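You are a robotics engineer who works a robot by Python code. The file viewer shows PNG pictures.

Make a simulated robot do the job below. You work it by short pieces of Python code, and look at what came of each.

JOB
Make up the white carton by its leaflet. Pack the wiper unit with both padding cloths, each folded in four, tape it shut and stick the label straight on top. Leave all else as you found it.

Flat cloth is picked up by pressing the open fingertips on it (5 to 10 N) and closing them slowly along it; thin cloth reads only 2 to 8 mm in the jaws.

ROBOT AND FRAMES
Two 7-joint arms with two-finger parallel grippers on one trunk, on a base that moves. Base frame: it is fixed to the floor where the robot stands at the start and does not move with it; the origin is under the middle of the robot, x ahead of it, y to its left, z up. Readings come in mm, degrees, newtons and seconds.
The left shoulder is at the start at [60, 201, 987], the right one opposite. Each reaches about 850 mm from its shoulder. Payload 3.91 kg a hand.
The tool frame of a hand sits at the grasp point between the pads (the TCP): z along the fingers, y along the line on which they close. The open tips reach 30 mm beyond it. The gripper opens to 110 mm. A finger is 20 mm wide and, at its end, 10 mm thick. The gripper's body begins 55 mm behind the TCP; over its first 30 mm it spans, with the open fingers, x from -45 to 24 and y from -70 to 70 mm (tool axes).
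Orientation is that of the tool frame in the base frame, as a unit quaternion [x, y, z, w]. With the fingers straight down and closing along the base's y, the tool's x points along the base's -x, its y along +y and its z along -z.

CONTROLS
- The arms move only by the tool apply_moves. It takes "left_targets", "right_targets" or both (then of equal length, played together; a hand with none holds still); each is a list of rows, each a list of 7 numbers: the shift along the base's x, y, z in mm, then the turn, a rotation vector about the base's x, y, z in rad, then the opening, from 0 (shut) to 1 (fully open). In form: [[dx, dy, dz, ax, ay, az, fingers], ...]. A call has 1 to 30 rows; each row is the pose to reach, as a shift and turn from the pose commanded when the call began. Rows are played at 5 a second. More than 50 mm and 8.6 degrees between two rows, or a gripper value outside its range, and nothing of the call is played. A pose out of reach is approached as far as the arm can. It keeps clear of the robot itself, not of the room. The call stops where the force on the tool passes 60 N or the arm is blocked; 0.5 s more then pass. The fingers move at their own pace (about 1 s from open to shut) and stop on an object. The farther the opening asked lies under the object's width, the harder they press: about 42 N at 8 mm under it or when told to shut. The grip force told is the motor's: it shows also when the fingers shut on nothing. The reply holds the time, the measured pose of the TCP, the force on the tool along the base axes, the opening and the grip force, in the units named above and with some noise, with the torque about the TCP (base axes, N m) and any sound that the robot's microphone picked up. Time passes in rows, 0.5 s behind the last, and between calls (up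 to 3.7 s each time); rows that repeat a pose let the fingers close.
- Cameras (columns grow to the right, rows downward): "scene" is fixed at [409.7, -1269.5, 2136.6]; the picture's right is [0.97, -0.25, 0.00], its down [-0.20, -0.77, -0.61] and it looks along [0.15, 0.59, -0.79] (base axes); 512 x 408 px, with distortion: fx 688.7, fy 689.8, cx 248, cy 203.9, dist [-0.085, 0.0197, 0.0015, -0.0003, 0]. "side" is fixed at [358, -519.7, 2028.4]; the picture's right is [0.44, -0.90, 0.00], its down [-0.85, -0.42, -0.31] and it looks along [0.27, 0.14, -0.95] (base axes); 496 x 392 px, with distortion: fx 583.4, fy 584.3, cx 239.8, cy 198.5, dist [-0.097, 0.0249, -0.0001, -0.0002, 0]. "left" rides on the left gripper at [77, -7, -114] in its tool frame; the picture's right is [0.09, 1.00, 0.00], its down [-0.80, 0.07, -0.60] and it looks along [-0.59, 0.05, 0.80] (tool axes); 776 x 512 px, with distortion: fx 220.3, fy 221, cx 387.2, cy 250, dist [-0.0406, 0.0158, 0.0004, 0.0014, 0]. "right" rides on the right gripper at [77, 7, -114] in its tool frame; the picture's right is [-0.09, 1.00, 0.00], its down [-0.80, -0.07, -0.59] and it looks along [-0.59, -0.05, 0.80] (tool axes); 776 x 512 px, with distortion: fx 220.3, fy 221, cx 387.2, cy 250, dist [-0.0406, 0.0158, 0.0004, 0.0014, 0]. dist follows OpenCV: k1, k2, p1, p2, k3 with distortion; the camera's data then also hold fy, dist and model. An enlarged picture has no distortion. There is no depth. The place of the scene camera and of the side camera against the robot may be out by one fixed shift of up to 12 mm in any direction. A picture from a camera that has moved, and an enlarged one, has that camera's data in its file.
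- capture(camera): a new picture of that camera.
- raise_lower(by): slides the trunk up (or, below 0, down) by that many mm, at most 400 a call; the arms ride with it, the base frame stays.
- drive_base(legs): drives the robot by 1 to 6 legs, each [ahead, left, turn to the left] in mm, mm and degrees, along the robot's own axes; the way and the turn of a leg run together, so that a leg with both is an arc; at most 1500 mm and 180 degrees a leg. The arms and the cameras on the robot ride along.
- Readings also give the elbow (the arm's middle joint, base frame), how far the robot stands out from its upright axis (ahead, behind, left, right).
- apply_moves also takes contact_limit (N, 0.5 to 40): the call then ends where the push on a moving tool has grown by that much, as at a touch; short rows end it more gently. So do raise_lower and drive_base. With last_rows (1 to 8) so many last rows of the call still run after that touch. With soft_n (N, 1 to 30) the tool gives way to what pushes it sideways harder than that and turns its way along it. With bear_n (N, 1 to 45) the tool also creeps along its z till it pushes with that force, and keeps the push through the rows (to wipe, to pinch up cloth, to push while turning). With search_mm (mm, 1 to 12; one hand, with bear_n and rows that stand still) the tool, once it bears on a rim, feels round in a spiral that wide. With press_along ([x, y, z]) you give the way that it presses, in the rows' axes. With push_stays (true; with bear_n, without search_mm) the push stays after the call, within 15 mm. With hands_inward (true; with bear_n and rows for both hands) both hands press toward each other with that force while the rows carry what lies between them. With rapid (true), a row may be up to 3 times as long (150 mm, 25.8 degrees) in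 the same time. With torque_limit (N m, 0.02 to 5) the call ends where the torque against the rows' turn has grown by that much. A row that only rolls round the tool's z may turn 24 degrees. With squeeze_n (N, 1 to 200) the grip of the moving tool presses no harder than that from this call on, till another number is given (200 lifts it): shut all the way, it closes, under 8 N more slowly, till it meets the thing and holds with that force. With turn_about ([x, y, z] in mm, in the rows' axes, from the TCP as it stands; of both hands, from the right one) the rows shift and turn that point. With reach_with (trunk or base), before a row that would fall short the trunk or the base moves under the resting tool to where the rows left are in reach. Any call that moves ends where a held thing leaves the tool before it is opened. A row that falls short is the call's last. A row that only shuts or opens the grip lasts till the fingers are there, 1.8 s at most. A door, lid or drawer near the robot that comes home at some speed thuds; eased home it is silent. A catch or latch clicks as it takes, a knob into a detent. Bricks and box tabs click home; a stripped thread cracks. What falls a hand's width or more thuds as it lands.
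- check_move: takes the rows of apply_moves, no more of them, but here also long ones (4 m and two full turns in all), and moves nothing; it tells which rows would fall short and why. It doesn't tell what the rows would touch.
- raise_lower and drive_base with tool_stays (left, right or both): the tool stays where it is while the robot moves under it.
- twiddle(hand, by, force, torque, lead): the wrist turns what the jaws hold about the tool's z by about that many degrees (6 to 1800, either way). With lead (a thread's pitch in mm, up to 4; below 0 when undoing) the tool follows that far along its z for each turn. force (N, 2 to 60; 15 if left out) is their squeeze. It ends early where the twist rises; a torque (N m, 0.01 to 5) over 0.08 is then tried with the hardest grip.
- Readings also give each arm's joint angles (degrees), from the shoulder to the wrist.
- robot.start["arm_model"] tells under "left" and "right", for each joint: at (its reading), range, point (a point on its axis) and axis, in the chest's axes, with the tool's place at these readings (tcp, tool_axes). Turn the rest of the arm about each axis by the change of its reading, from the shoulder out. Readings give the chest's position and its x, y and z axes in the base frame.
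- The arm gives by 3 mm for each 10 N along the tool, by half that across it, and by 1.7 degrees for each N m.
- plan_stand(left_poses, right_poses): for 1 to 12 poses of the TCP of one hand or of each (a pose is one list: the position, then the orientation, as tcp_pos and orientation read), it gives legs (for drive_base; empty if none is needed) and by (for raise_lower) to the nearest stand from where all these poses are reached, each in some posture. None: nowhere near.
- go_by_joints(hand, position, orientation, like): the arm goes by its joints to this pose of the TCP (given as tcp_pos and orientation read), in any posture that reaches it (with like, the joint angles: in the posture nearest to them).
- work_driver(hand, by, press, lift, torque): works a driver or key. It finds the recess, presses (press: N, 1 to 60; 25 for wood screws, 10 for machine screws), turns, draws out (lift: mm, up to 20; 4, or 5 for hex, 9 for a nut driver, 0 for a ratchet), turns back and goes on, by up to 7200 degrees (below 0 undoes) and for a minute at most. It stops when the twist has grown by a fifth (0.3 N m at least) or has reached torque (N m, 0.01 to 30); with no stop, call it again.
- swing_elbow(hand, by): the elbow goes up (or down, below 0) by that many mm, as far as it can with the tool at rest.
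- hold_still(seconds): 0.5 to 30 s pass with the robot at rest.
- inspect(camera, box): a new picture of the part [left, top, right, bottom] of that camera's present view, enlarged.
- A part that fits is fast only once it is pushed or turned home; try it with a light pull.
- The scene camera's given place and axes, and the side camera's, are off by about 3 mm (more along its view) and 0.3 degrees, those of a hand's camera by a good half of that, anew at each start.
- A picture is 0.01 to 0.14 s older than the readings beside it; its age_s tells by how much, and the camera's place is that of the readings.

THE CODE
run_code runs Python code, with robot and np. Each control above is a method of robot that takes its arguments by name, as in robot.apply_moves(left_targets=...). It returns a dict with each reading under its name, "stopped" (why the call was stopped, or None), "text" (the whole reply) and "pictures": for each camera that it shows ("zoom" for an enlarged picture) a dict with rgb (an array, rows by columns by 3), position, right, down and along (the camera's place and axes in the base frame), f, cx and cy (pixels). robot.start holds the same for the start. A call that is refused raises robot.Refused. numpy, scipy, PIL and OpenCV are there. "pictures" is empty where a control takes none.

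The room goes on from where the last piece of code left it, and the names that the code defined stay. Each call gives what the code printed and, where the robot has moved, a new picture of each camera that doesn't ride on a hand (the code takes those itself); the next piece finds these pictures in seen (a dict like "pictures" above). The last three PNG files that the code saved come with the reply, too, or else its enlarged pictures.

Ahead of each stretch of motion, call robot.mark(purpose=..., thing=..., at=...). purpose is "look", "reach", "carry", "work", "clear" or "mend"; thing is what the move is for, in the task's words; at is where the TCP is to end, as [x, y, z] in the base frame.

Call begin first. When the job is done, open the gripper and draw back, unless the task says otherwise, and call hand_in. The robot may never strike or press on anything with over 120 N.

Request:
begin()

```text
The code runs in /workdir/runs/start0.
t: 0.0
left_tcp_pos: [477.5, -35.9, 1021.1]
left_orientation: [0.0, 1.0, 0.001, -0.001]
left_ft_force: [0.0, 0.0, 0.0]
left_wrist_torque: [0.0, 0.0, 0.0]
left_width: 109.9
left_grip_force: 0.2
left_joint angles: [-37.6, 41.4, -2.6, 69.1, -14.7, 81.8, 39.2]
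left_elbow: [237.0, 160.0, 1272.0]
right_tcp_pos: [278.4, -383.7, 987.1]
right_orientation: [-0.001, 1.0, 0.0, 0.0]
right_ft_force: [0.0, 0.0, 0.0]
right_wrist_torque: [0.0, 0.0, 0.0]
right_width: 109.9
right_grip_force: 0.1
right_joint angles: [16.7, -11.0, -6.7, 115.0, -21.1, 69.0, -17.0]
right_elbow: [-2.0, -298.0, 1305.0]
trunk travel left (down, up): [-431.0, 159.0]
robot x, y, heading: [0.5, -0.1, 0.1]
stands out: [530.0, 290.0, 300.0, 450.0]
chest position: [1.3, -0.9, 986.3]
chest axes: [[1.0, 0.0, -0.0013], [0.0, 1.0, 0.0009], [0.0013, -0.0009, 1.0]]
at 0 s; pictures: scene, side
```

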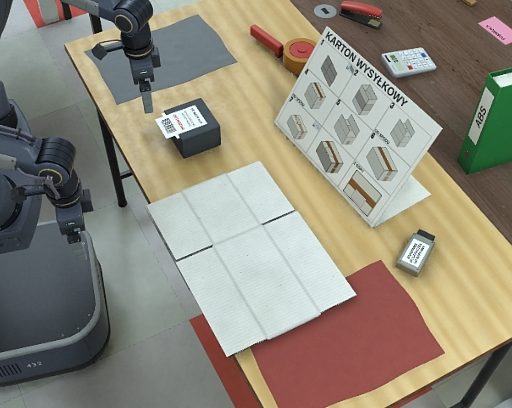

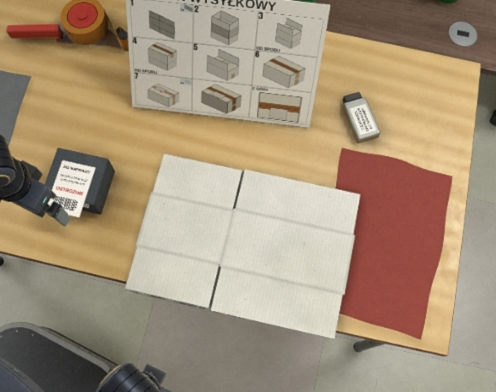

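```python
from PIL import Image
import cv2, os
print(robot.start.keys())
print(robot.start['arm_model'])
def save(p,name,scale=1):
    im=Image.fromarray(p['rgb'] if isinstance(p,dict) else p)
    if scale!=1: im=im.resize((int(im.width*scale),int(im.height*scale)),Image.LANCZOS)
    im.save(name)
z=robot.inspect(camera='side',box=[120,0,340,135])
print(z['text']); print({k:v for k,v in z['pictures']['zoom'].items() if k!='rgb'}, z['pictures']['zoom']['rgb'].shape)
save(z['pictures']['zoom'],'a.png')
z=robot.inspect(camera='scene',box=[265,20,455,235])
save(z['pictures']['zoom'],'b.png')
```

```text
dict_keys(['stopped', 'text', 't', 'left_tcp_pos', 'left_orientation', 'left_ft_force', 'left_wrist_torque', 'left_width', 'left_grip_force', 'left_joint angles', 'left_elbow', 'right_tcp_pos', 'right_orientation', 'right_ft_force', 'right_wrist_torque', 'right_width', 'right_grip_force', 'right_joint angles', 'right_elbow', 'trunk travel left (down, up)', 'robot x, y, heading', 'stands out', 'chest position', 'chest axes', 'pictures', 'arm_model'])
{'left': {'at': [-37.64, 41.35, -2.56, 69.12, -14.68, 81.75, 39.21], 'range': [[-129.0, 129.0], [-84.0, 118.0], [-147.0, 147.0], [2.0, 152.0], [-164.0, 164.0], [-115.0, 115.0], [-172.0, 172.0]], 'point': [[58.9, 147.0, -151.0], [58.7, 202.3, 0.1], [111.6, 190.1, 85.7], [235.2, 161.5, 285.5], [311.7, 99.0, 271.3], [474.5, -33.8, 241.3], [474.6, -33.8, 171.3]], 'axis': [[-0.0012, 0.3438, 0.9391], [0.611, 0.7436, -0.2714], [-0.5221, 0.1208, -0.8443], [0.5839, 0.7722, -0.2505], [-0.767, 0.6258, 0.1416], [0.6323, 0.7748, 0.0003], [-0.0016, 0.0009, 1.0]], 'slides': [False, False, False, False, False, False, False], 'tcp': [474.8, -33.9, 36.3], 'tool_axes': [[-1.0, 0.0, -0.0016], [0.0, 1.0, -0.0009], [0.0016, -0.0009, -1.0]]}, 'right':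 {'at': [16.68, -11.02, -6.69, 114.98, -21.11, 69.0, -17.01], 'range': [[-129.0, 129.0], [-84.0, 118.0], [-147.0, 147.0], [2.0, 152.0], [-164.0, 164.0], [-115.0, 115.0], [-172.0, 172.0]], 'point': [[58.9, -145.4, -150.7], [58.7, -200.5, 0.5], [40.0, -229.3, 95.9], [-3.6, -296.5, 318.5], [85.6, -323.7, 283.0], [275.3, -381.5, 207.5], [275.5, -381.6, 137.5]], 'axis': [[0.0012, 0.342, -0.9397], [0.2865, 0.9002, 0.328], [-0.1843, -0.2842, 0.9409], [0.3942, 0.8556, 0.3356], [0.894, -0.2722, -0.356], [0.2909, 0.9568, -0.0011], [0.0021, -0.0017, -1.0]], 'slides': [False, False, False, False, False, False, False], 'tcp': [275.7, -381.8, 2.5], 'tool_axes': [[-1.0, -0.0017, -0.0021], [-0.0017, 1.0, -0.0018], [0.0021, -0.0017, -1.0]]}}
2.22 times; it has an f, cx and cy of its own
{'position': array([ 358. , -519.7, 2028.4]), 'right': array([ 0.441 , -0.8975,  0.    ]), 'down': array([-0.8544, -0.4198, -0.3062]), 'along': array([ 0.2748,  0.135 , -0.952 ]), 'f': 1295.9, 'cx': 270.1, 'cy': 462.5, 'age_s': 0.089} (388, 496, 3)
at 0 s; pictures: a.png, b.png
```

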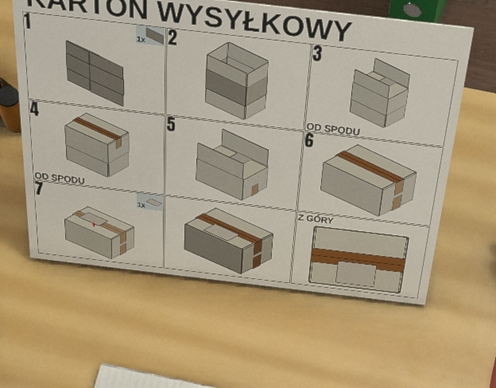

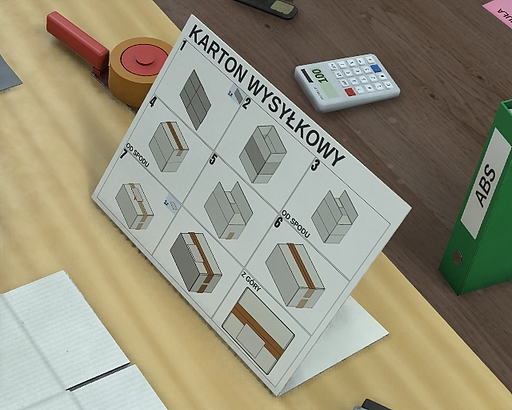

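```python
def zoom(cam,box,name=None,scale=1):
    z=robot.inspect(camera=cam,box=box)['pictures']['zoom']
    if name: save(z,name,scale)
    return z
ims=[]
for r in range(3):
    row=[]
    for c in range(3):
        x0=125+c*60; y0=-3+r*36+c*5
        z=zoom('side',[x0,max(y0,0),x0+80,max(y0,0)+56])
        row.append(z['rgb'])
    ims.append(np.hstack(row))
for i in range(3): Image.fromarray(ims[i]).save(f'l{i}.png')
print(ims[0].shape)
```

```text
(388, 1488, 3)
at 0 s; pictures: l0.png, l1.png, l2.png
```

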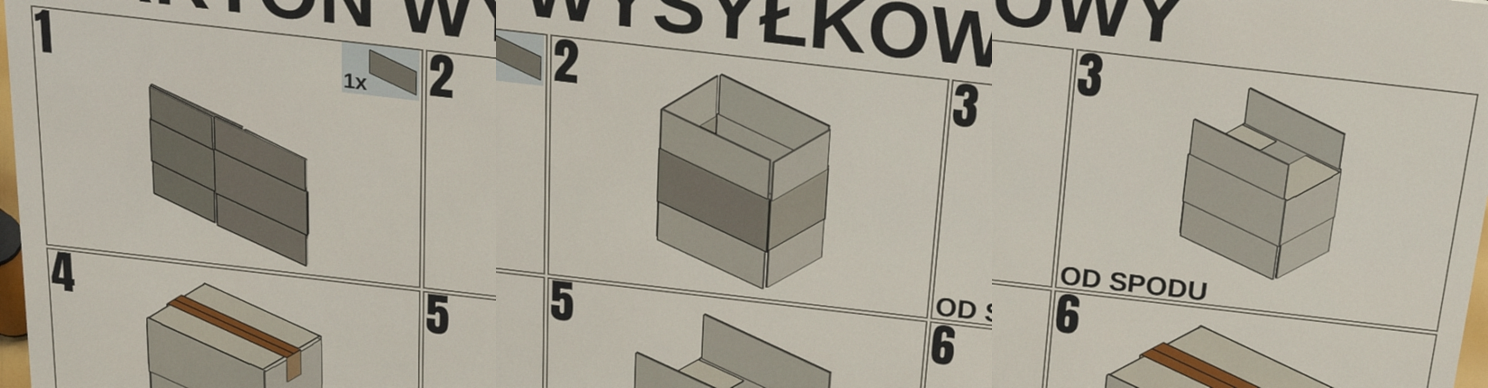

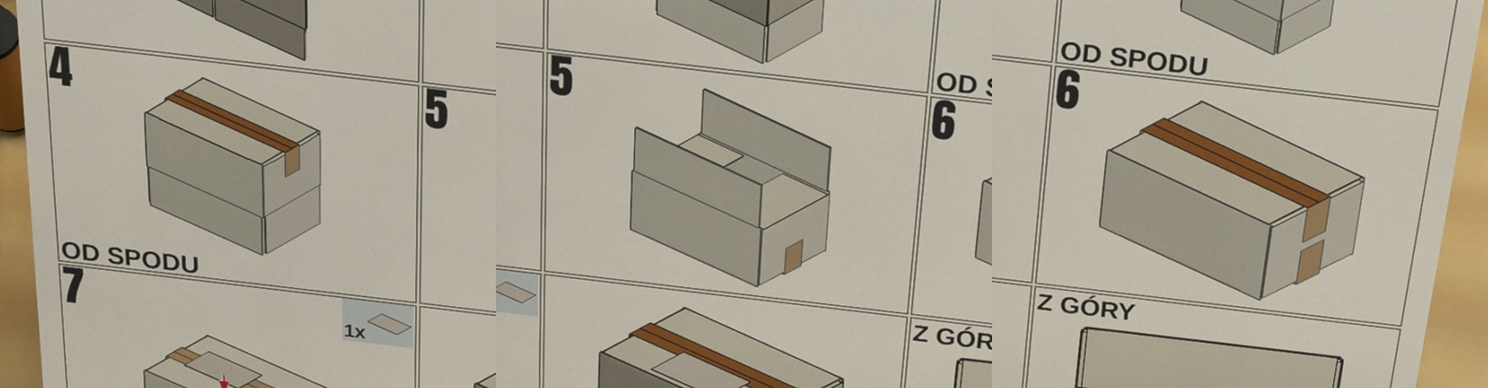

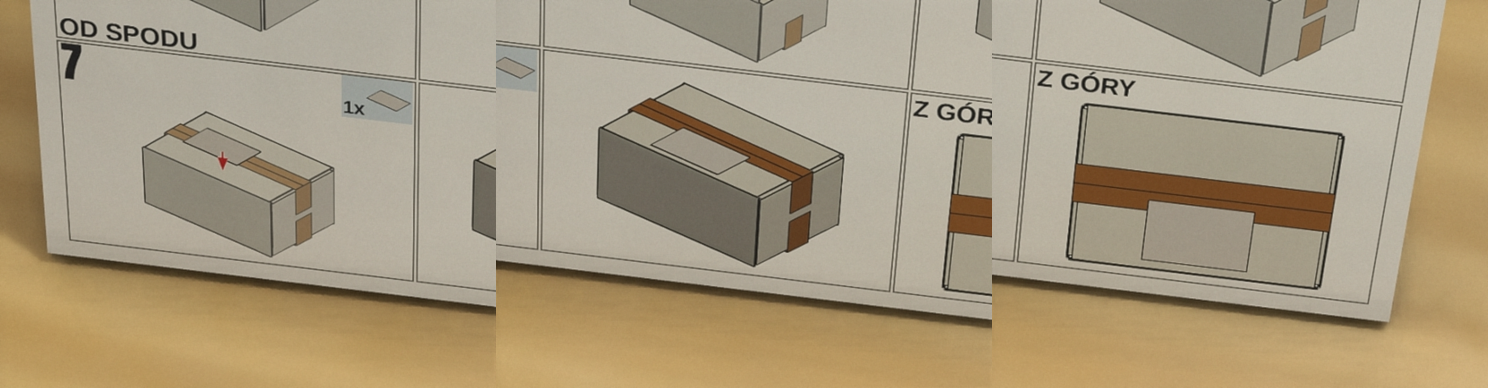

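```python
a=zoom('side',[0,0,140,100]); b=zoom('scene',[240,10,340,90]); 
c=zoom('side',[30,135,130,225]); d=zoom('scene',[140,80,240,170])
e=zoom('side',[325,80,400,150]); f=zoom('scene',[380,215,455,290])
def hs(ps):
    ims=[p['rgb'] if isinstance(p,dict) else p for p in ps]
    h=max(i.shape[0] for i in ims)
    return np.hstack([np.pad(i,((0,h-i.shape[0]),(0,0),(0,0))) for i in ims])
def vs(ps):
    ims=[p['rgb'] if isinstance(p,dict) else p for p in ps]
    w=max(i.shape[1] for i in ims)
    return np.vstack([np.pad(i,((0,0),(0,w-i.shape[1]),(0,0))) for i in ims])
save(hs([a,b]),'a.png',1.5); save(vs([hs([c,d]),hs([e,f])]),'b.png',1.3)
L=robot.capture(camera='left')['pictures']['left']; Rr=robot.capture(camera='right')['pictures']['right']
save(vs([L,Rr]),'c.png',1.3)
print({k:v for k,v in L.items() if k!='rgb'})
print({k:v for k,v in robot.start['pictures']['scene'].items() if k!='rgb'})
print({k:v for k,v in robot.start['pictures']['side'].items() if k!='rgb'})
```

```text
{'position': array([ 401.2,  -43.3, 1136.2]), 'right': array([-0.0884,  0.9961,  0.0016]), 'down': array([0.8019, 0.0702, 0.5934]), 'along': array([ 0.5909,  0.0537, -0.805 ]), 'f': 220.3, 'cx': 387.2, 'cy': 250.0, 'fy': 221.0, 'dist': array([-0.0406,  0.0158,  0.0004,  0.0014,  0.    ]), 'model': 'radial', 'age_s': 0.085}
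{'position': array([  409.7, -1269.5,  2136.6]), 'right': array([ 0.9687, -0.2481,  0.    ]), 'down': array([-0.1969, -0.7689, -0.6083]), 'along': array([ 0.1509,  0.5893, -0.7937]), 'f': 688.7, 'cx': 248.0, 'cy': 203.9, 'fy': 689.8, 'dist': array([-0.085 ,  0.0197,  0.0015, -0.0003,  0.    ]), 'model': 'radial', 'age_s': 0.115}
{'position': array([ 358. , -519.7, 2028.4]), 'right': array([ 0.441 , -0.8975,  0.    ]), 'down': array([-0.8544, -0.4198, -0.3062]), 'along': array([ 0.2748,  0.135 , -0.952 ]), 'f': 583.4, 'cx': 239.8, 'cy': 198.5, 'fy': 584.3, 'dist': array([-0.097 ,  0.0249, -0.0001, -0.0002,  0.    ]), 'model': 'radial', 'age_s': 0.089}
at 0 s; pictures: a.png, b.png, c.png
```

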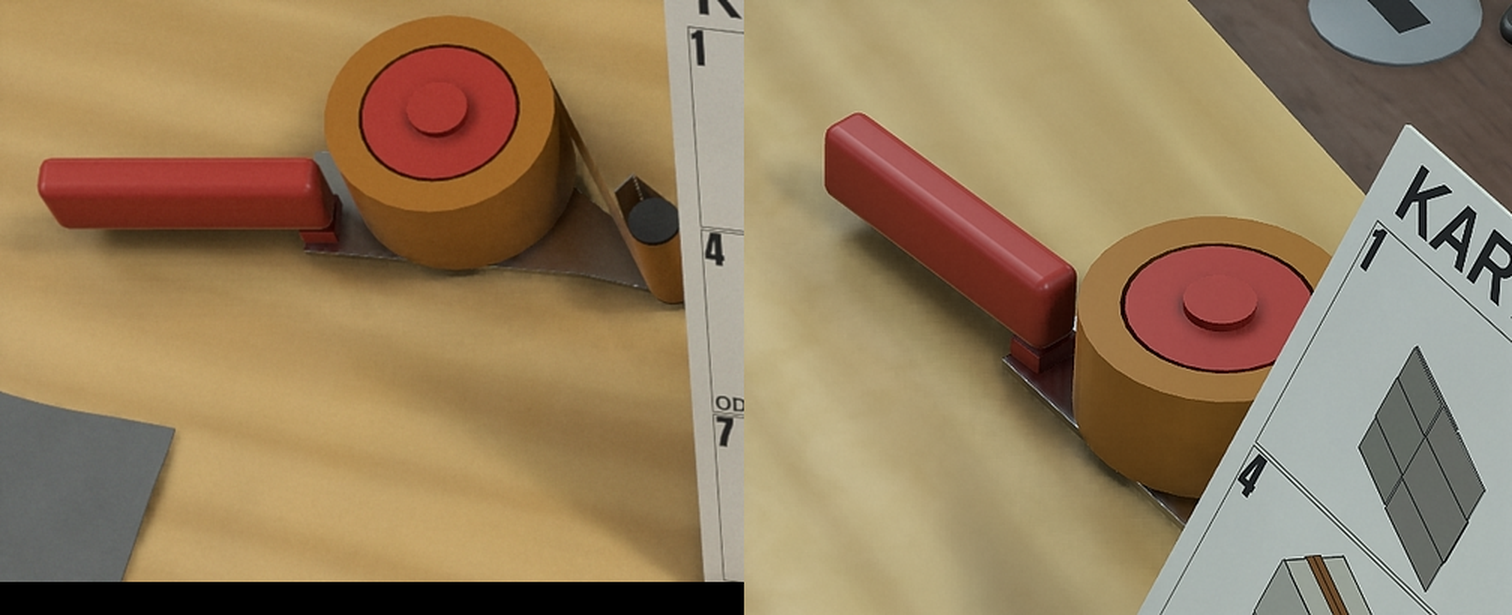

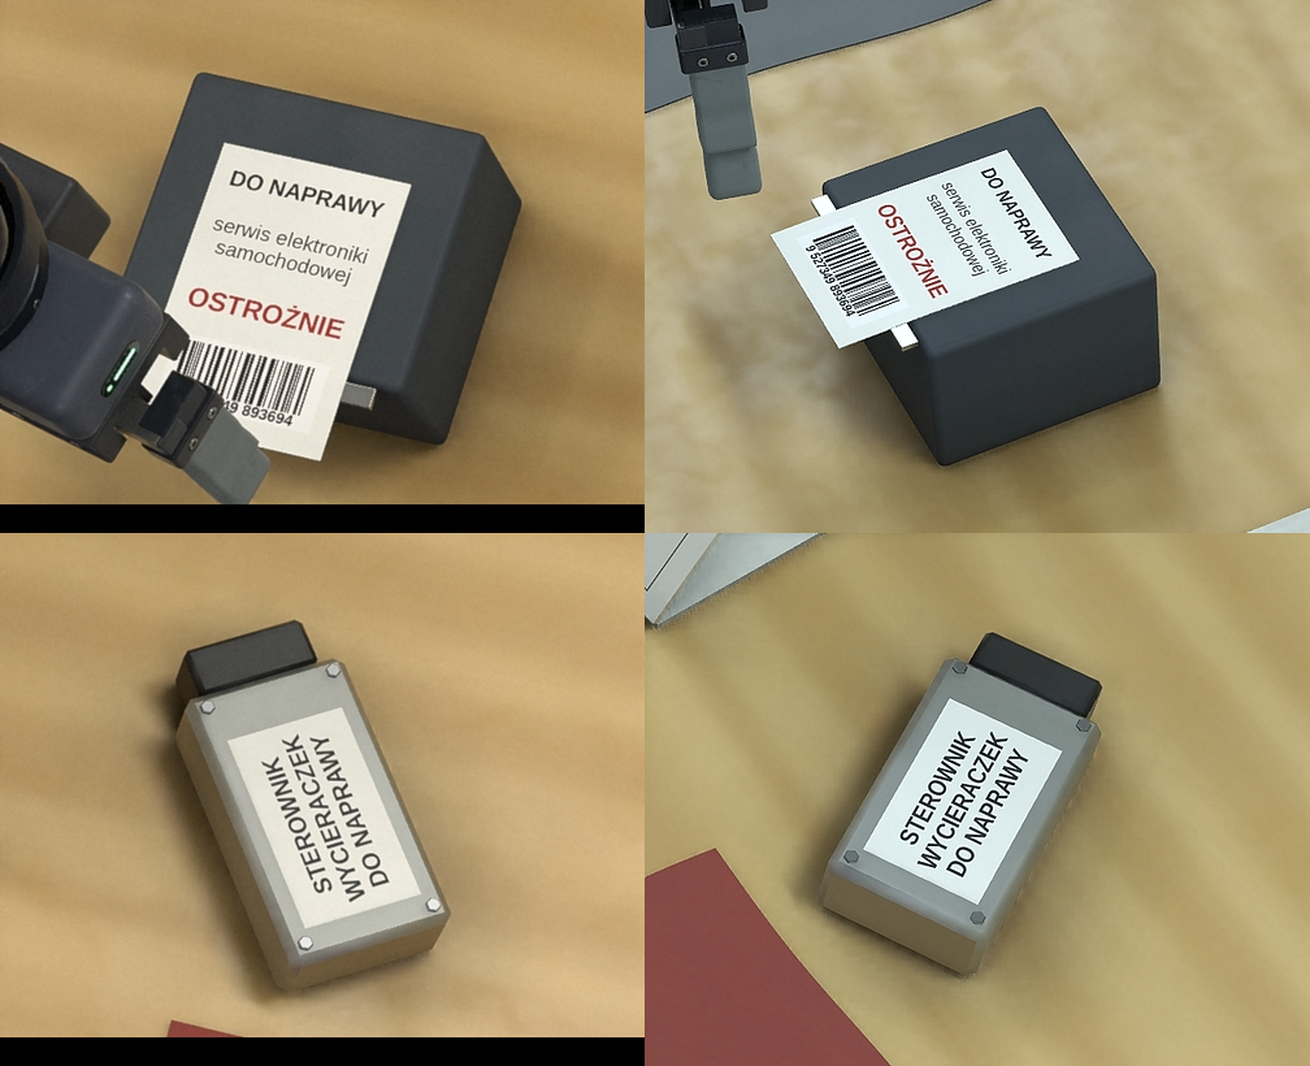

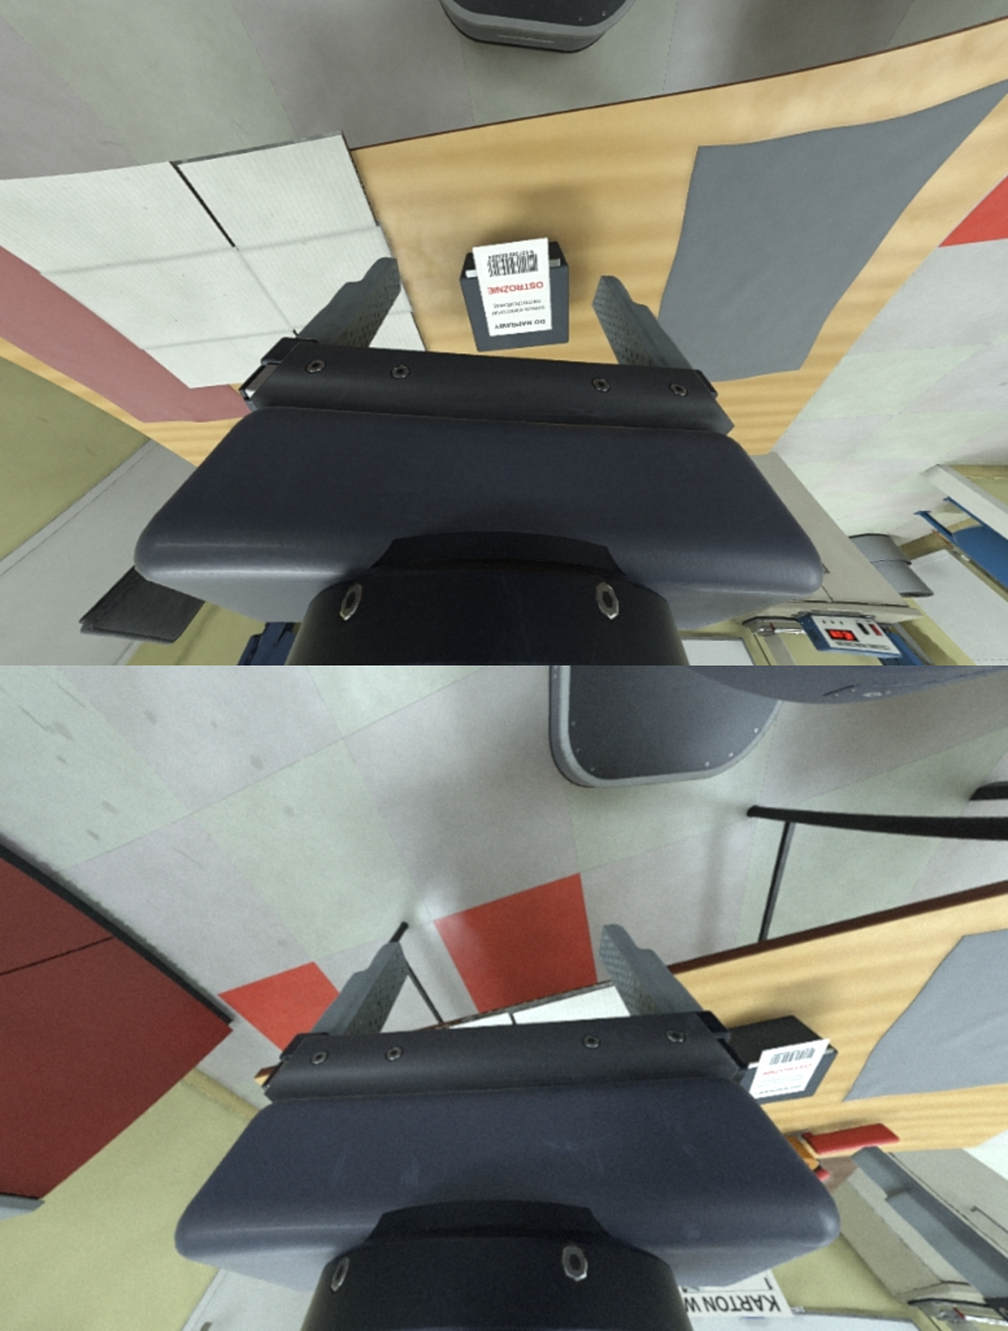

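```python
def Kd(p):
    K=np.array([[p['f'],0,p['cx']],[0,p.get('fy',p['f']),p['cy']],[0,0,1.]])
    d=np.array(p.get('dist',np.zeros(5)),float)
    return K,d
def Rc(p): 
    R=np.array([p['right'],p['down'],p['along']],float)
    u,s,vt=np.linalg.svd(R); return u@vt
def ray(p,uv):
    K,d=Kd(p)
    n=cv2.undistortPointsIter(np.array([[uv]],float),K,d,None,None,(cv2.TERM_CRITERIA_COUNT|cv2.TERM_CRITERIA_EPS,100,1e-9))[0,0]
    v=Rc(p).T@np.array([n[0],n[1],1.]); return np.array(p['position'],float),v/np.linalg.norm(v)
def proj(p,X):
    K,d=Kd(p); X=np.atleast_2d(np.array(X,float))
    Xc=(X-np.array(p['position']))@Rc(p).T
    uv,_=cv2.projectPoints(Xc.reshape(-1,1,3),np.zeros(3),np.zeros(3),K,d)
    return uv.reshape(-1,2)
def onz(p,uv,z):
    o,v=ray(p,uv); return o+v*(z-o[2])/v[2]
def tri(*obs):
    A=np.zeros((3,3));b=np.zeros(3);rs=[]
    for p,uv in obs:
        o,v=ray(p,uv);M=np.eye(3)-np.outer(v,v);A+=M;b+=M@o;rs.append((o,M))
    X=np.linalg.solve(A,b)
    return X,[round(float(np.linalg.norm(M@(X-o))),1) for o,M in rs]
np.set_printoptions(precision=1,suppress=True,linewidth=150)
S0=robot.start['pictures']['scene'];D0=robot.start['pictures']['side']
pts={'carton NL':((148,205),(126,289)),'carton FL':((260,161),(164,154)),'carton FR':((356,295),(360,194)),'carton NR':((227,356),(334,337)),
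'red FL':((381,260),(341,148)),'red FR':((444,353),(452,177)),'gray':((237,62),(29,76)),'leaf BR':((373,227),(310,127)),'leaf BL':((274,121),(132,107))}
for k,(a_,b_) in pts.items(): print(k,*tri((S0,a_),(D0,b_)))
def ortho(p,z,xr,yr,s=1.0):
    # picture: up = +x, left = +y
    xs=np.arange(xr[1],xr[0],-1/s); ys=np.arange(yr[1],yr[0],-1/s)
    Y,X=np.meshgrid(ys,xs)
    P=np.stack([X.ravel(),Y.ravel(),np.full(X.size,z)],1)
    uv=proj(p,P).astype(np.float32)
    dep=(P-np.array(p['position']))@Rc(p)[2]
    uv[dep<10]=-1
    im=cv2.remap(p['rgb'],uv[:,0].reshape(X.shape),uv[:,1].reshape(X.shape),cv2.INTER_CUBIC)
    im=np.ascontiguousarray(im)
    st=100 if s<1.5 else 50
    for x in range(int(np.ceil(xr[0]/st))*st,int(xr[1]),st):
        r=int((xr[1]-x)*s); cv2.line(im,(0,r),(im.shape[1],r),(0,255,255),1); cv2.putText(im,str(x),(2,r-2),0,0.4,(0,0,255),1)
    for y in range(int(np.ceil(yr[0]/st))*st,int(yr[1]),st):
        c=int((yr[1]-y)*s); cv2.line(im,(c,0),(c,im.shape[0]),(0,255,255),1); cv2.putText(im,str(y),(c+2,12),0,0.4,(0,0,255),1)
    return im
```

```text
carton NL [ 426.  -216.9  796.5] [0.1, 0.1]
carton FL [ 732.5 -141.7  790.5] [2.1, 2.1]
carton FR [ 837.8 -581.5  797.2] [3.2, 3.2]
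carton NR [ 525.3 -653.7  798.4] [3.6, 3.6]
red FL [ 930.2 -499.5  780.5] [1.7, 1.7]
red FR [ 976.  -757.9  784.8] [2.1, 2.1]
gray [770.2 259.4 780.2] [2.9, 2.9]
leaf BR [ 940.1 -414.5  794.8] [1.8, 1.8]
leaf BL [803.3 -18.6 796.9] [0.8, 0.8]
at 0 s; pictures: none, as the robot has not moved
```

```python
S0=robot.capture(camera='scene')['pictures']['scene'];D0=robot.capture(camera='side')['pictures']['side']
save(ortho(S0,786,(250,1250),(-950,650),0.9),'a.png'); save(ortho(D0,786,(250,1250),(-950,650),0.9),'b.png')
```

```text
at 0 s; pictures: a.png, b.png
```

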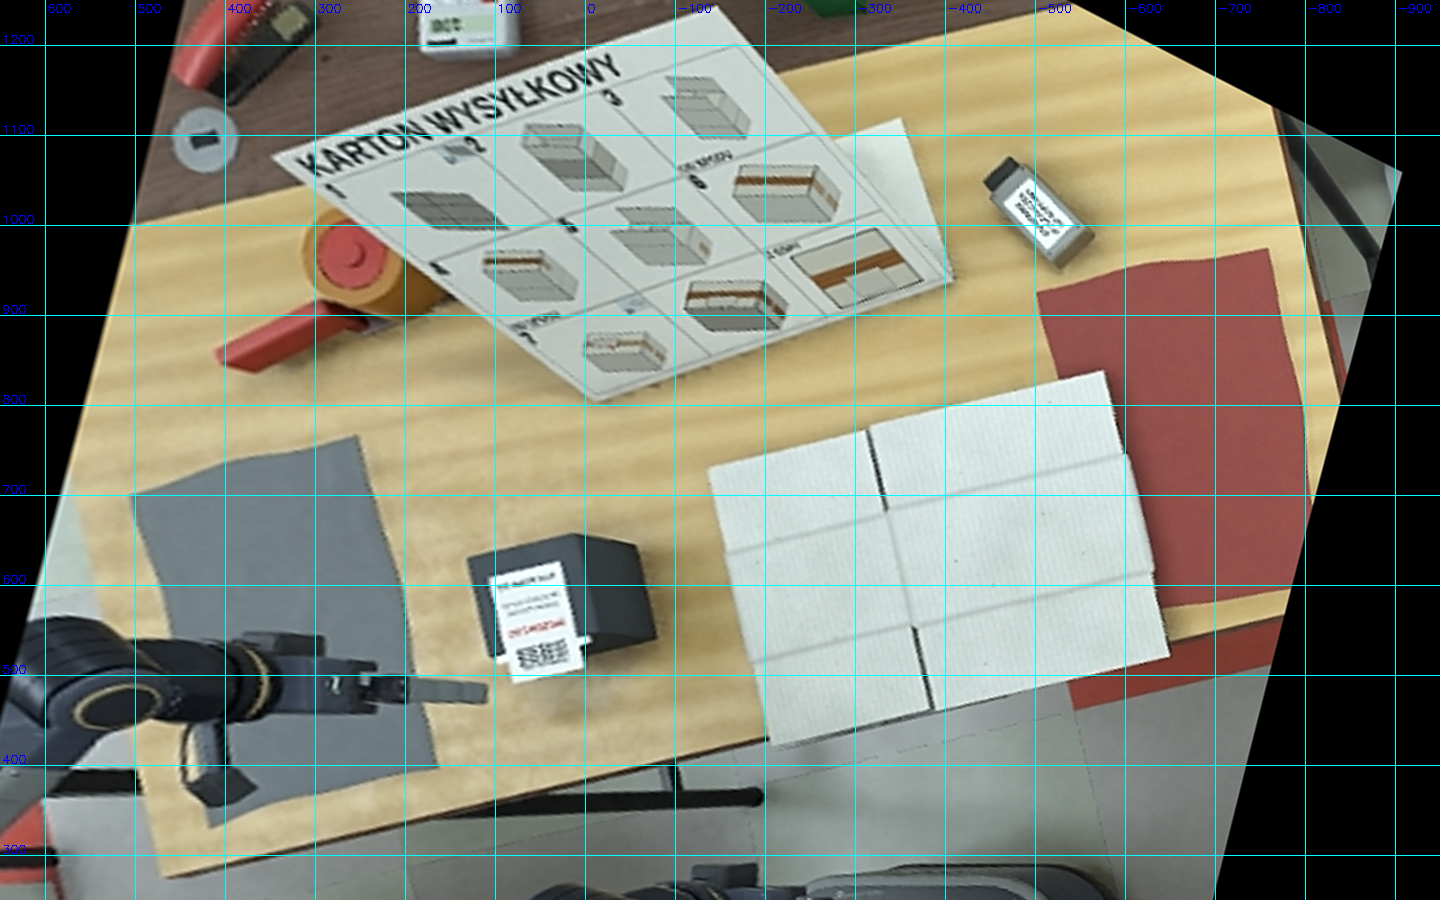

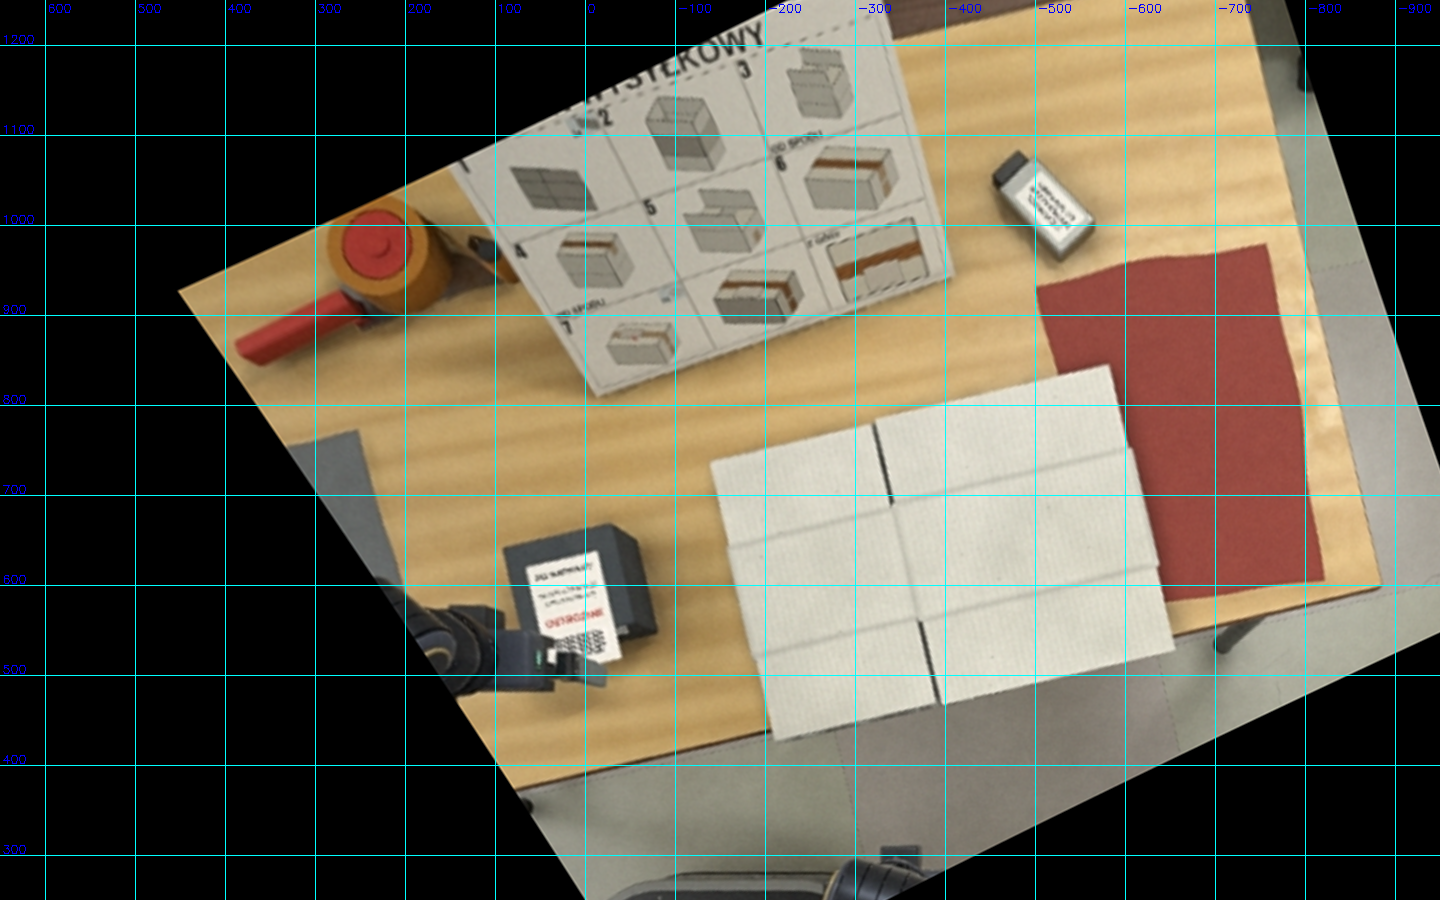

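```python
zs=[zoom('scene',b) for b in ([135,175,220,243],[160,225,245,293],[200,300,285,368],[285,275,370,343],[220,145,305,213],[235,195,320,263])]
save(vs([hs(zs[:3]),hs(zs[3:])]),'a.png')
zd=[zoom('side',b) for b in ([110,235,193,301],[175,250,258,316],[280,280,363,346],[300,185,383,251],[135,145,218,211],[200,160,283,226])]
save(vs([hs(zd[:3]),hs(zd[3:])]),'b.png')
zl=robot.inspect(camera='left',box=[0,60,340,330])['pictures']['zoom']
zr=robot.inspect(camera='right',box=[310,200,530,300])['pictures']['zoom']
save(vs([zl,zr]),'c.png',1.3)
```

```text
at 0 s; pictures: a.png, b.png, c.png
```

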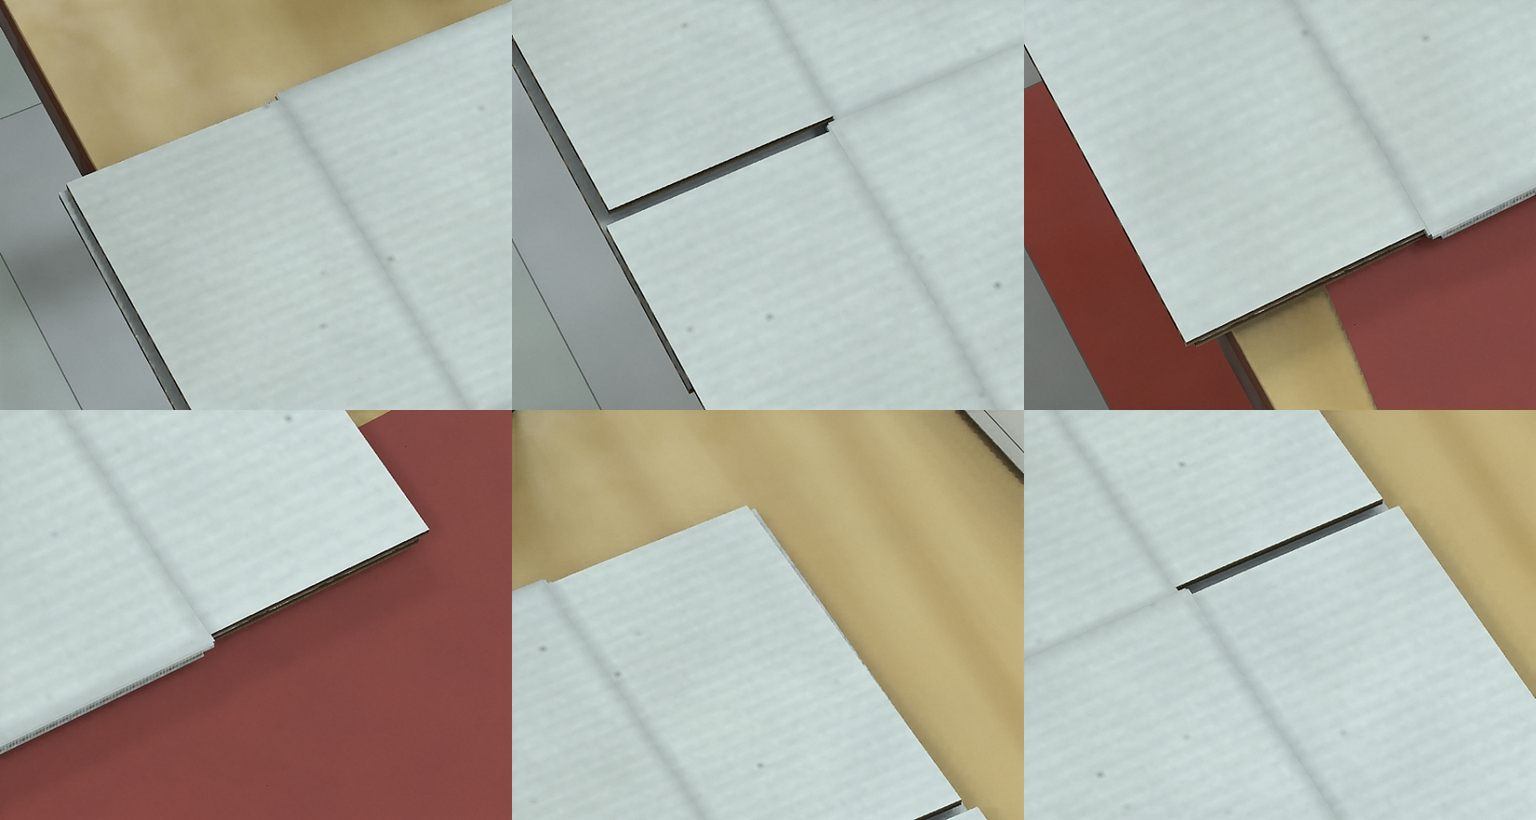

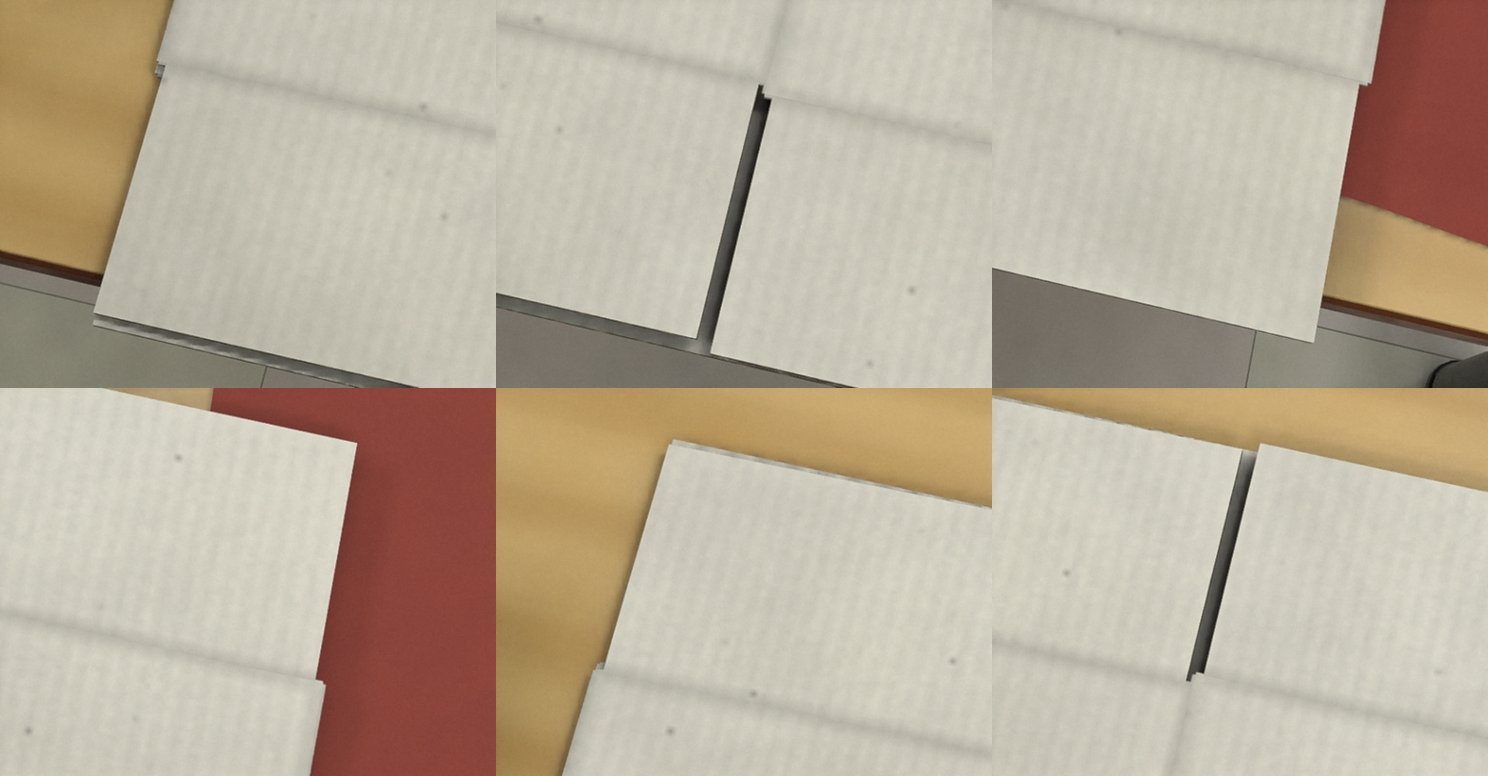

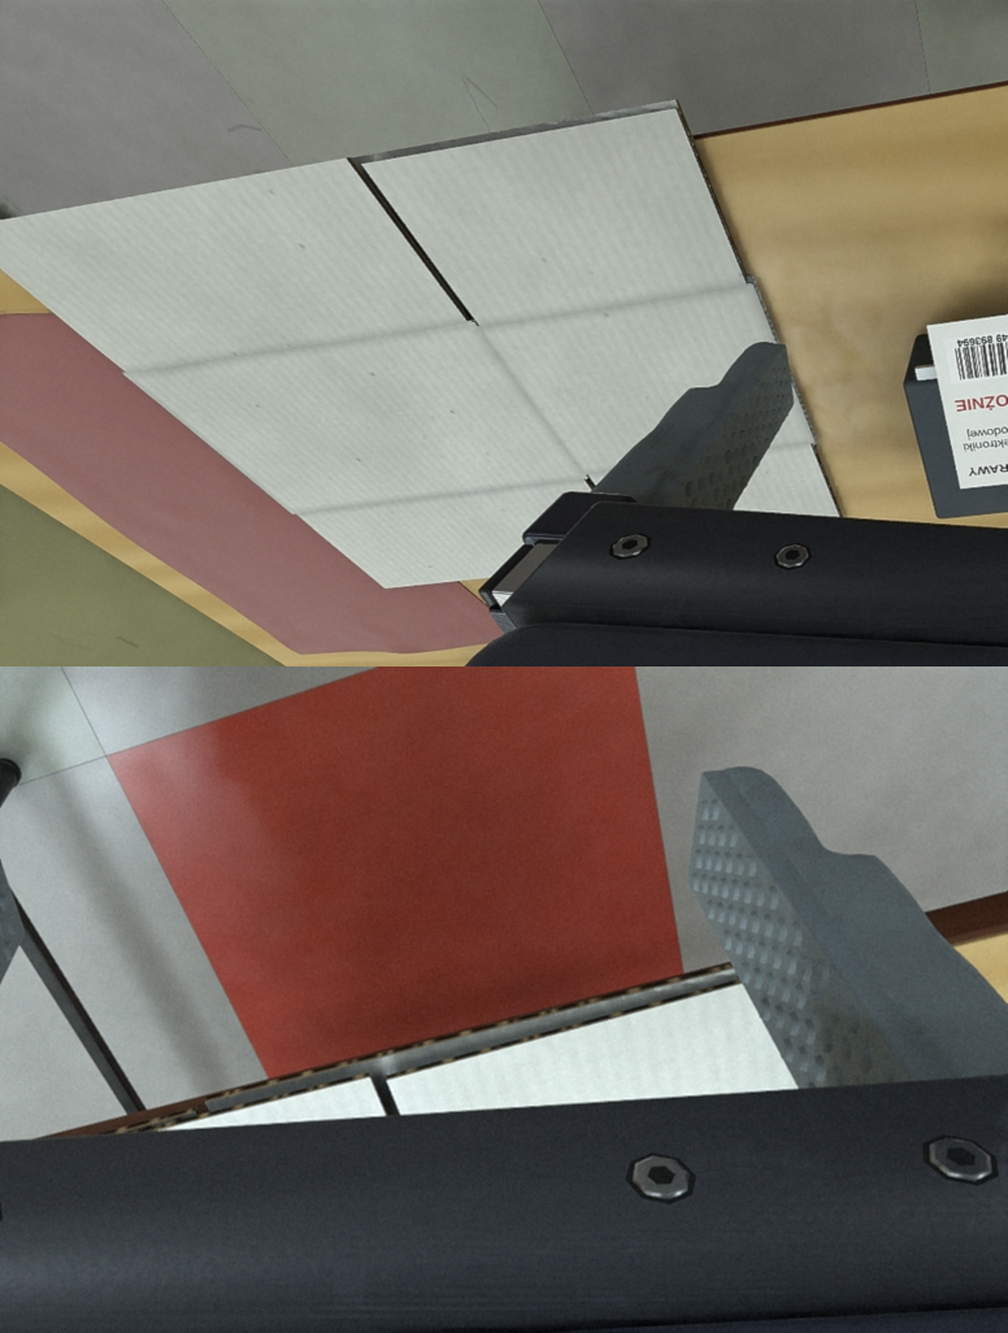

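```python
obs={'NL':[(zs[0],(67,185)),(zd[0],(94,313)),(zl,(675/1.3,110/1.3))],
'NLb':[(zs[0],(59,195)),(zd[0],(93,324)),(zl,(677/1.3,101/1.3))],
'sNR':[(zs[1],(97,211)),(zd[1],(200,338)),(zl,(362/1.3,164/1.3)),(zr,(386/1.3,409/1.3))],
'lNL':[(zs[1],(94,227)),(zd[1],(215,352)),(zl,(349/1.3,158/1.3)),(zr,(370/1.3,411/1.3))],
'NR':[(zs[2],(162,342)),(zd[2],(322,342))],
'FR':[(zs[3],(429,120)),(zd[3],(357,55)),(zl,(386/1.3,588/1.3))],
'FL':[(zs[4],(236,96)),(zd[4],(173,56))],
'sFR':[(zs[5],(358,89)),(zd[5],(250,62))],
'lFL':[(zs[5],(375,96)),(zd[5],(267,56))],
'cNR':[(zs[2],(408,236)),(zd[2],(379,84)),(zl,(122/1.3,372/1.3))],
'cFR':[(zs[3],(213,228)),(zd[3],(325,296)),(zl,(292/1.3,514/1.3))],
'cNL':[(zs[0],(277,96)),(zd[0],(157,62)),(zl,(752/1.3,283/1.3))],
'slotN':[(zs[1],(321,118)),(zd[1],(262,86)),(zl,(478/1.3,325/1.3))],
}
for k,o in obs.items():
    X,r=tri(*o[:2]); s=f'{k} fixed {X} {r}'
    if len(o)>2:
        oo,v=ray(*o[2]); s+=f'  left-ray resid {(np.eye(3)-np.outer(v,v))@(oo-X)}'
    if len(o)>3: s+=f' hands {tri(*o[2:])}'
    print(s)
```

```text
NL fixed [ 423.9 -213.9  791.8] [2.8, 2.8]  left-ray resid [ 6.2  5.6 -2.1]
NLb fixed [ 420.2 -214.4  787. ] [3.1, 3.1]  left-ray resid [ 6.1  5.8 -2.3]
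sNR fixed [ 465.7 -392.   798. ] [2.8, 2.8]  left-ray resid [ 5.3  4.8 -3.7] hands (array([ 470. , -386.7,  793.2]), [1.6, 1.6])
lNL fixed [ 463.4 -399.2  798.5] [3.0, 3.0]  left-ray resid [ 5.3  5.8 -4.9] hands (array([ 468.4, -392.7,  794. ]), [0.3, 0.3])
NR fixed [ 523.7 -655.4  797.8] [2.7, 2.7]
FR fixed [ 837.9 -582.1  797.6] [2.3, 2.3]  left-ray resid [ 4.   5.2 -2.8]
FL fixed [ 730.4 -142.2  792.3] [2.3, 2.3]
sFR fixed [ 771.7 -320.8  798.9] [2.4, 2.4]
lFL fixed [ 777.3 -325.4  798.1] [2.1, 2.1]
cNR fixed [ 617.5 -637.7  798.1] [2.4, 2.4]  left-ray resid [ 3.8  4.2 -4.7]
cFR fixed [ 744.6 -607.3  801.5] [2.0, 2.0]  left-ray resid [ 4.8  6.5 -5.7]
cNL fixed [ 516.  -188.4  790.8] [2.7, 2.7]  left-ray resid [ 4.4  5.8 -0.8]
slotN fixed [ 557.9 -370.6  796.9] [2.2, 2.2]  left-ray resid [ 4.8  4.4 -1.9]
at 0 s; pictures: none, as the robot has not moved
```

```python
from scipy.spatial.transform import Rotation as Rot, Slerp
from scipy.optimize import least_squares
POS={'scene':np.array(S0['position']),'side':np.array(D0['position'])}
def which(p):
    for k,v in POS.items():
        if np.linalg.norm(np.array(p['position'])-v)<0.5: return k
    return None
def adj(p,dp,dr):
    q=dict(p); R=Rot.from_rotvec(dr).as_matrix()
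    q['position']=np.array(p['position'])+dp
    for k in('right','down','along'): q[k]=R@np.array(p[k])
    return q
names=list(obs.keys())
X0=np.array([tri(*obs[k][:2])[0] for k in names])
def res(x):
    sh=x[:3]; c={'scene':x[3:9],'side':x[9:15],'l':x[15:21],'r':x[21:27]}; X=x[27:].reshape(-1,3)
    r=[sh/8]
    for k in c: 
        s=1 if k in POS else 0.55
        r+= [c[k][:3]/(2.5*s), c[k][3:]/(0.25*s)]
    for i,n in enumerate(names):
        for p,uv in obs[n]:
            k=which(p) or ('l' if p is zl else 'r')
            q=adj(p,c[k][:3]+(sh if k in POS else 0),np.radians(c[k][3:]))
            o,v=ray(q,uv); r.append((np.eye(3)-np.outer(v,v))@(X[i]-o)/0.7)
    return np.concatenate(r)
sol=least_squares(res,np.concatenate([np.zeros(27),X0.ravel()]),loss='soft_l1')
x=sol.x; print(np.round(x[:27],2).tolist(), sol.cost)
CAL={'scene':(x[:3]+x[3:6],np.radians(x[6:9])),'side':(x[:3]+x[9:12],np.radians(x[12:15]))}
PSI=np.radians(13.15); RT=Rot.from_rotvec([0,0,PSI]).as_matrix()   # table frame (u,v,z) -> base
def T2B(p): return RT@np.array(p,float)
def B2T(p): return RT.T@np.array(p,float)
def tc(p):
    # corrected camera, expressed in the table frame
    k=which(p); q=adj(p,*CAL[k]) if k else dict(p)
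    for kk in('position','right','down','along'): q[kk]=B2T(q[kk])
    return q
for n,X in zip(names,x[27:].reshape(-1,3)): print(n,B2T(X))
A_,B_=tc(a),tc(b)
print({k:v for k,v in a.items() if k!='rgb'} if isinstance(a,dict) else a)
for n,(p1,p2) in {'hub':((436,108),(475,298)),'hrear':((43,170),(99,122)),'hfront':((315,170),(316,278)),'plate':((304,250),(260,358)),'cloth':((175,429),None)}.items():
    if p2: print(n,*tri((A_,np.array(p1)/1.5),(B_,np.array(p2)/1.5)))
```

```text
[2.42, 3.5, -3.41, 0.91, 0.3, -0.85, 0.03, -0.08, -0.16, -0.65, 0.02, 0.51, 0.04, -0.02, -0.09, -0.31, 0.71, -0.14, 0.01, 0.03, 0.02, 0.24, -0.85, 0.24, -0.04, -0.02, -0.04] 7.319077195031379
NL [ 370.8 -301.1  786.7]
NLb [ 367.1 -300.5  781.6]
sNR [ 370.2 -484.3  792.5]
lNL [ 366.9 -490.3  792.6]
NR [ 366.4 -754.4  793. ]
FR [ 689.7 -755.1  792.5]
FL [ 686.9 -300.6  785. ]
sFR [ 685.8 -484.7  792.3]
lFL [ 690.2 -490.5  791.5]
cNR [ 461.7 -758.6  792.5]
cFR [ 593.8 -757.7  793.8]
cNL [ 466.3 -297.2  785.4]
slotN [ 464.9 -485.1  793.1]
{'position': array([ 358. , -519.7, 2028.4]), 'right': array([ 0.4, -0.9,  0. ]), 'down': array([-0.9, -0.4, -0.3]), 'along': array([ 0.3,  0.1, -1. ]), 'f': 1982.4, 'cx': 837.0, 'cy': 707.7, 'age_s': 0.089}
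hub [978.6 -18.6 836. ] [0.3, 0.3]
hrear [911.7 157.9 821.7] [1.3, 1.3]
hfront [938.8  31.3 825.3] [0.8, 0.8]
plate [922.3  45.2 780.9] [0.4, 0.4]
at 0 s; pictures: none, as the robot has not moved
```

```python
za=tc(zoom('side',[0,0,83,66])); zb=tc(zoom('side',[60,0,143,66])); zc=tc(zoom('scene',[245,15,330,83]))
def mx(*ims): return np.maximum.reduce(ims)
i1=ortho(A_,831,(880,1060),(-180,190),3.5); i2=ortho(A_,781,(880,1060),(-180,190),3.5)
save(vs([i1,i2]),'a.png')
save(zoom('side',[95,15,145,65]),'b.png',1.5)
AM=robot.start['arm_model']
def fk(hand,q,full=False):
    m=AM[hand]; R=np.eye(3); t=np.zeros(3); pts=[]; axs=[]
    for i in range(7):
        ax=np.array(m['axis'][i]); ax=ax/np.linalg.norm(ax); p=np.array(m['point'][i])
        pts.append(R@p+t); axs.append(R@ax)
        Ri=Rot.from_rotvec(ax*np.radians(q[i]-m['at'][i])).as_matrix()
        t=R@(p-Ri@p)+t; R=R@Ri
    P=R@np.array(m['tcp'])+t; O=R@np.array(m['tool_axes']).T
    return (P,O,np.array(pts),np.array(axs)) if full else (P,O)
for h in('left','right'):
    print(fk(h,AM[h]['at'])[0], fk(h,np.zeros(7),True))
```

```text
[474.8 -33.9  36.3] (array([ 57.8, 496.3, 803. ]), array([[ 1. ,  0. , -0. ],
       [-0. ,  0.9,  0.3],
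       [ 0. , -0.3,  0.9]]), array([[  58.9,  147. , -151. ],
       [  58.7,  202.3,    0.1],
       [  58.5,  237.2,   95.3],
       [  58.3,  318.5,  317.5],
       [  58.3,  352.8,  411.3],
       [  57.9,  425.8,  610.5],
       [  57.9,  449.9,  676.3]]), array([[-0. ,  0.3,  0.9],
       [ 0. ,  0.9, -0.3],
       [ 0. , -0.3, -0.9],
       [ 0. ,  0.9, -0.3],
       [ 0. , -0.3, -0.9],
       [ 0. ,  0.9, -0.3],
       [ 0. , -0.3, -0.9]]))
[ 275.7 -381.8    2.5] (array([  57.7, -492.8,  803.9]), array([[ 1. , -0. , -0. ],
       [ 0. ,  0.9, -0.3],
       [ 0. ,  0.3,  0.9]]), array([[  58.9, -145.4, -150.7],
       [  58.7, -200.5,    0.5],
       [  58.6, -235.2,   95.8],
       [  58.3, -316.1,  318.1],
       [  58.1, -350.2,  411.9],
       [  57.9, -422.8,  611.2],
       [  57.7, -446.7,  677. ]]), array([[ 0. ,  0.3, -0.9],
       [-0. ,  0.9,  0.3],
       [-0. , -0.3,  0.9],
       [-0. ,  0.9,  0.3],
       [-0. , -0.3,  0.9],
       [-0. ,  0.9,  0.3],
       [-0. , -0.3,  0.9]]))
at 0 s; pictures: a.png, b.png
```

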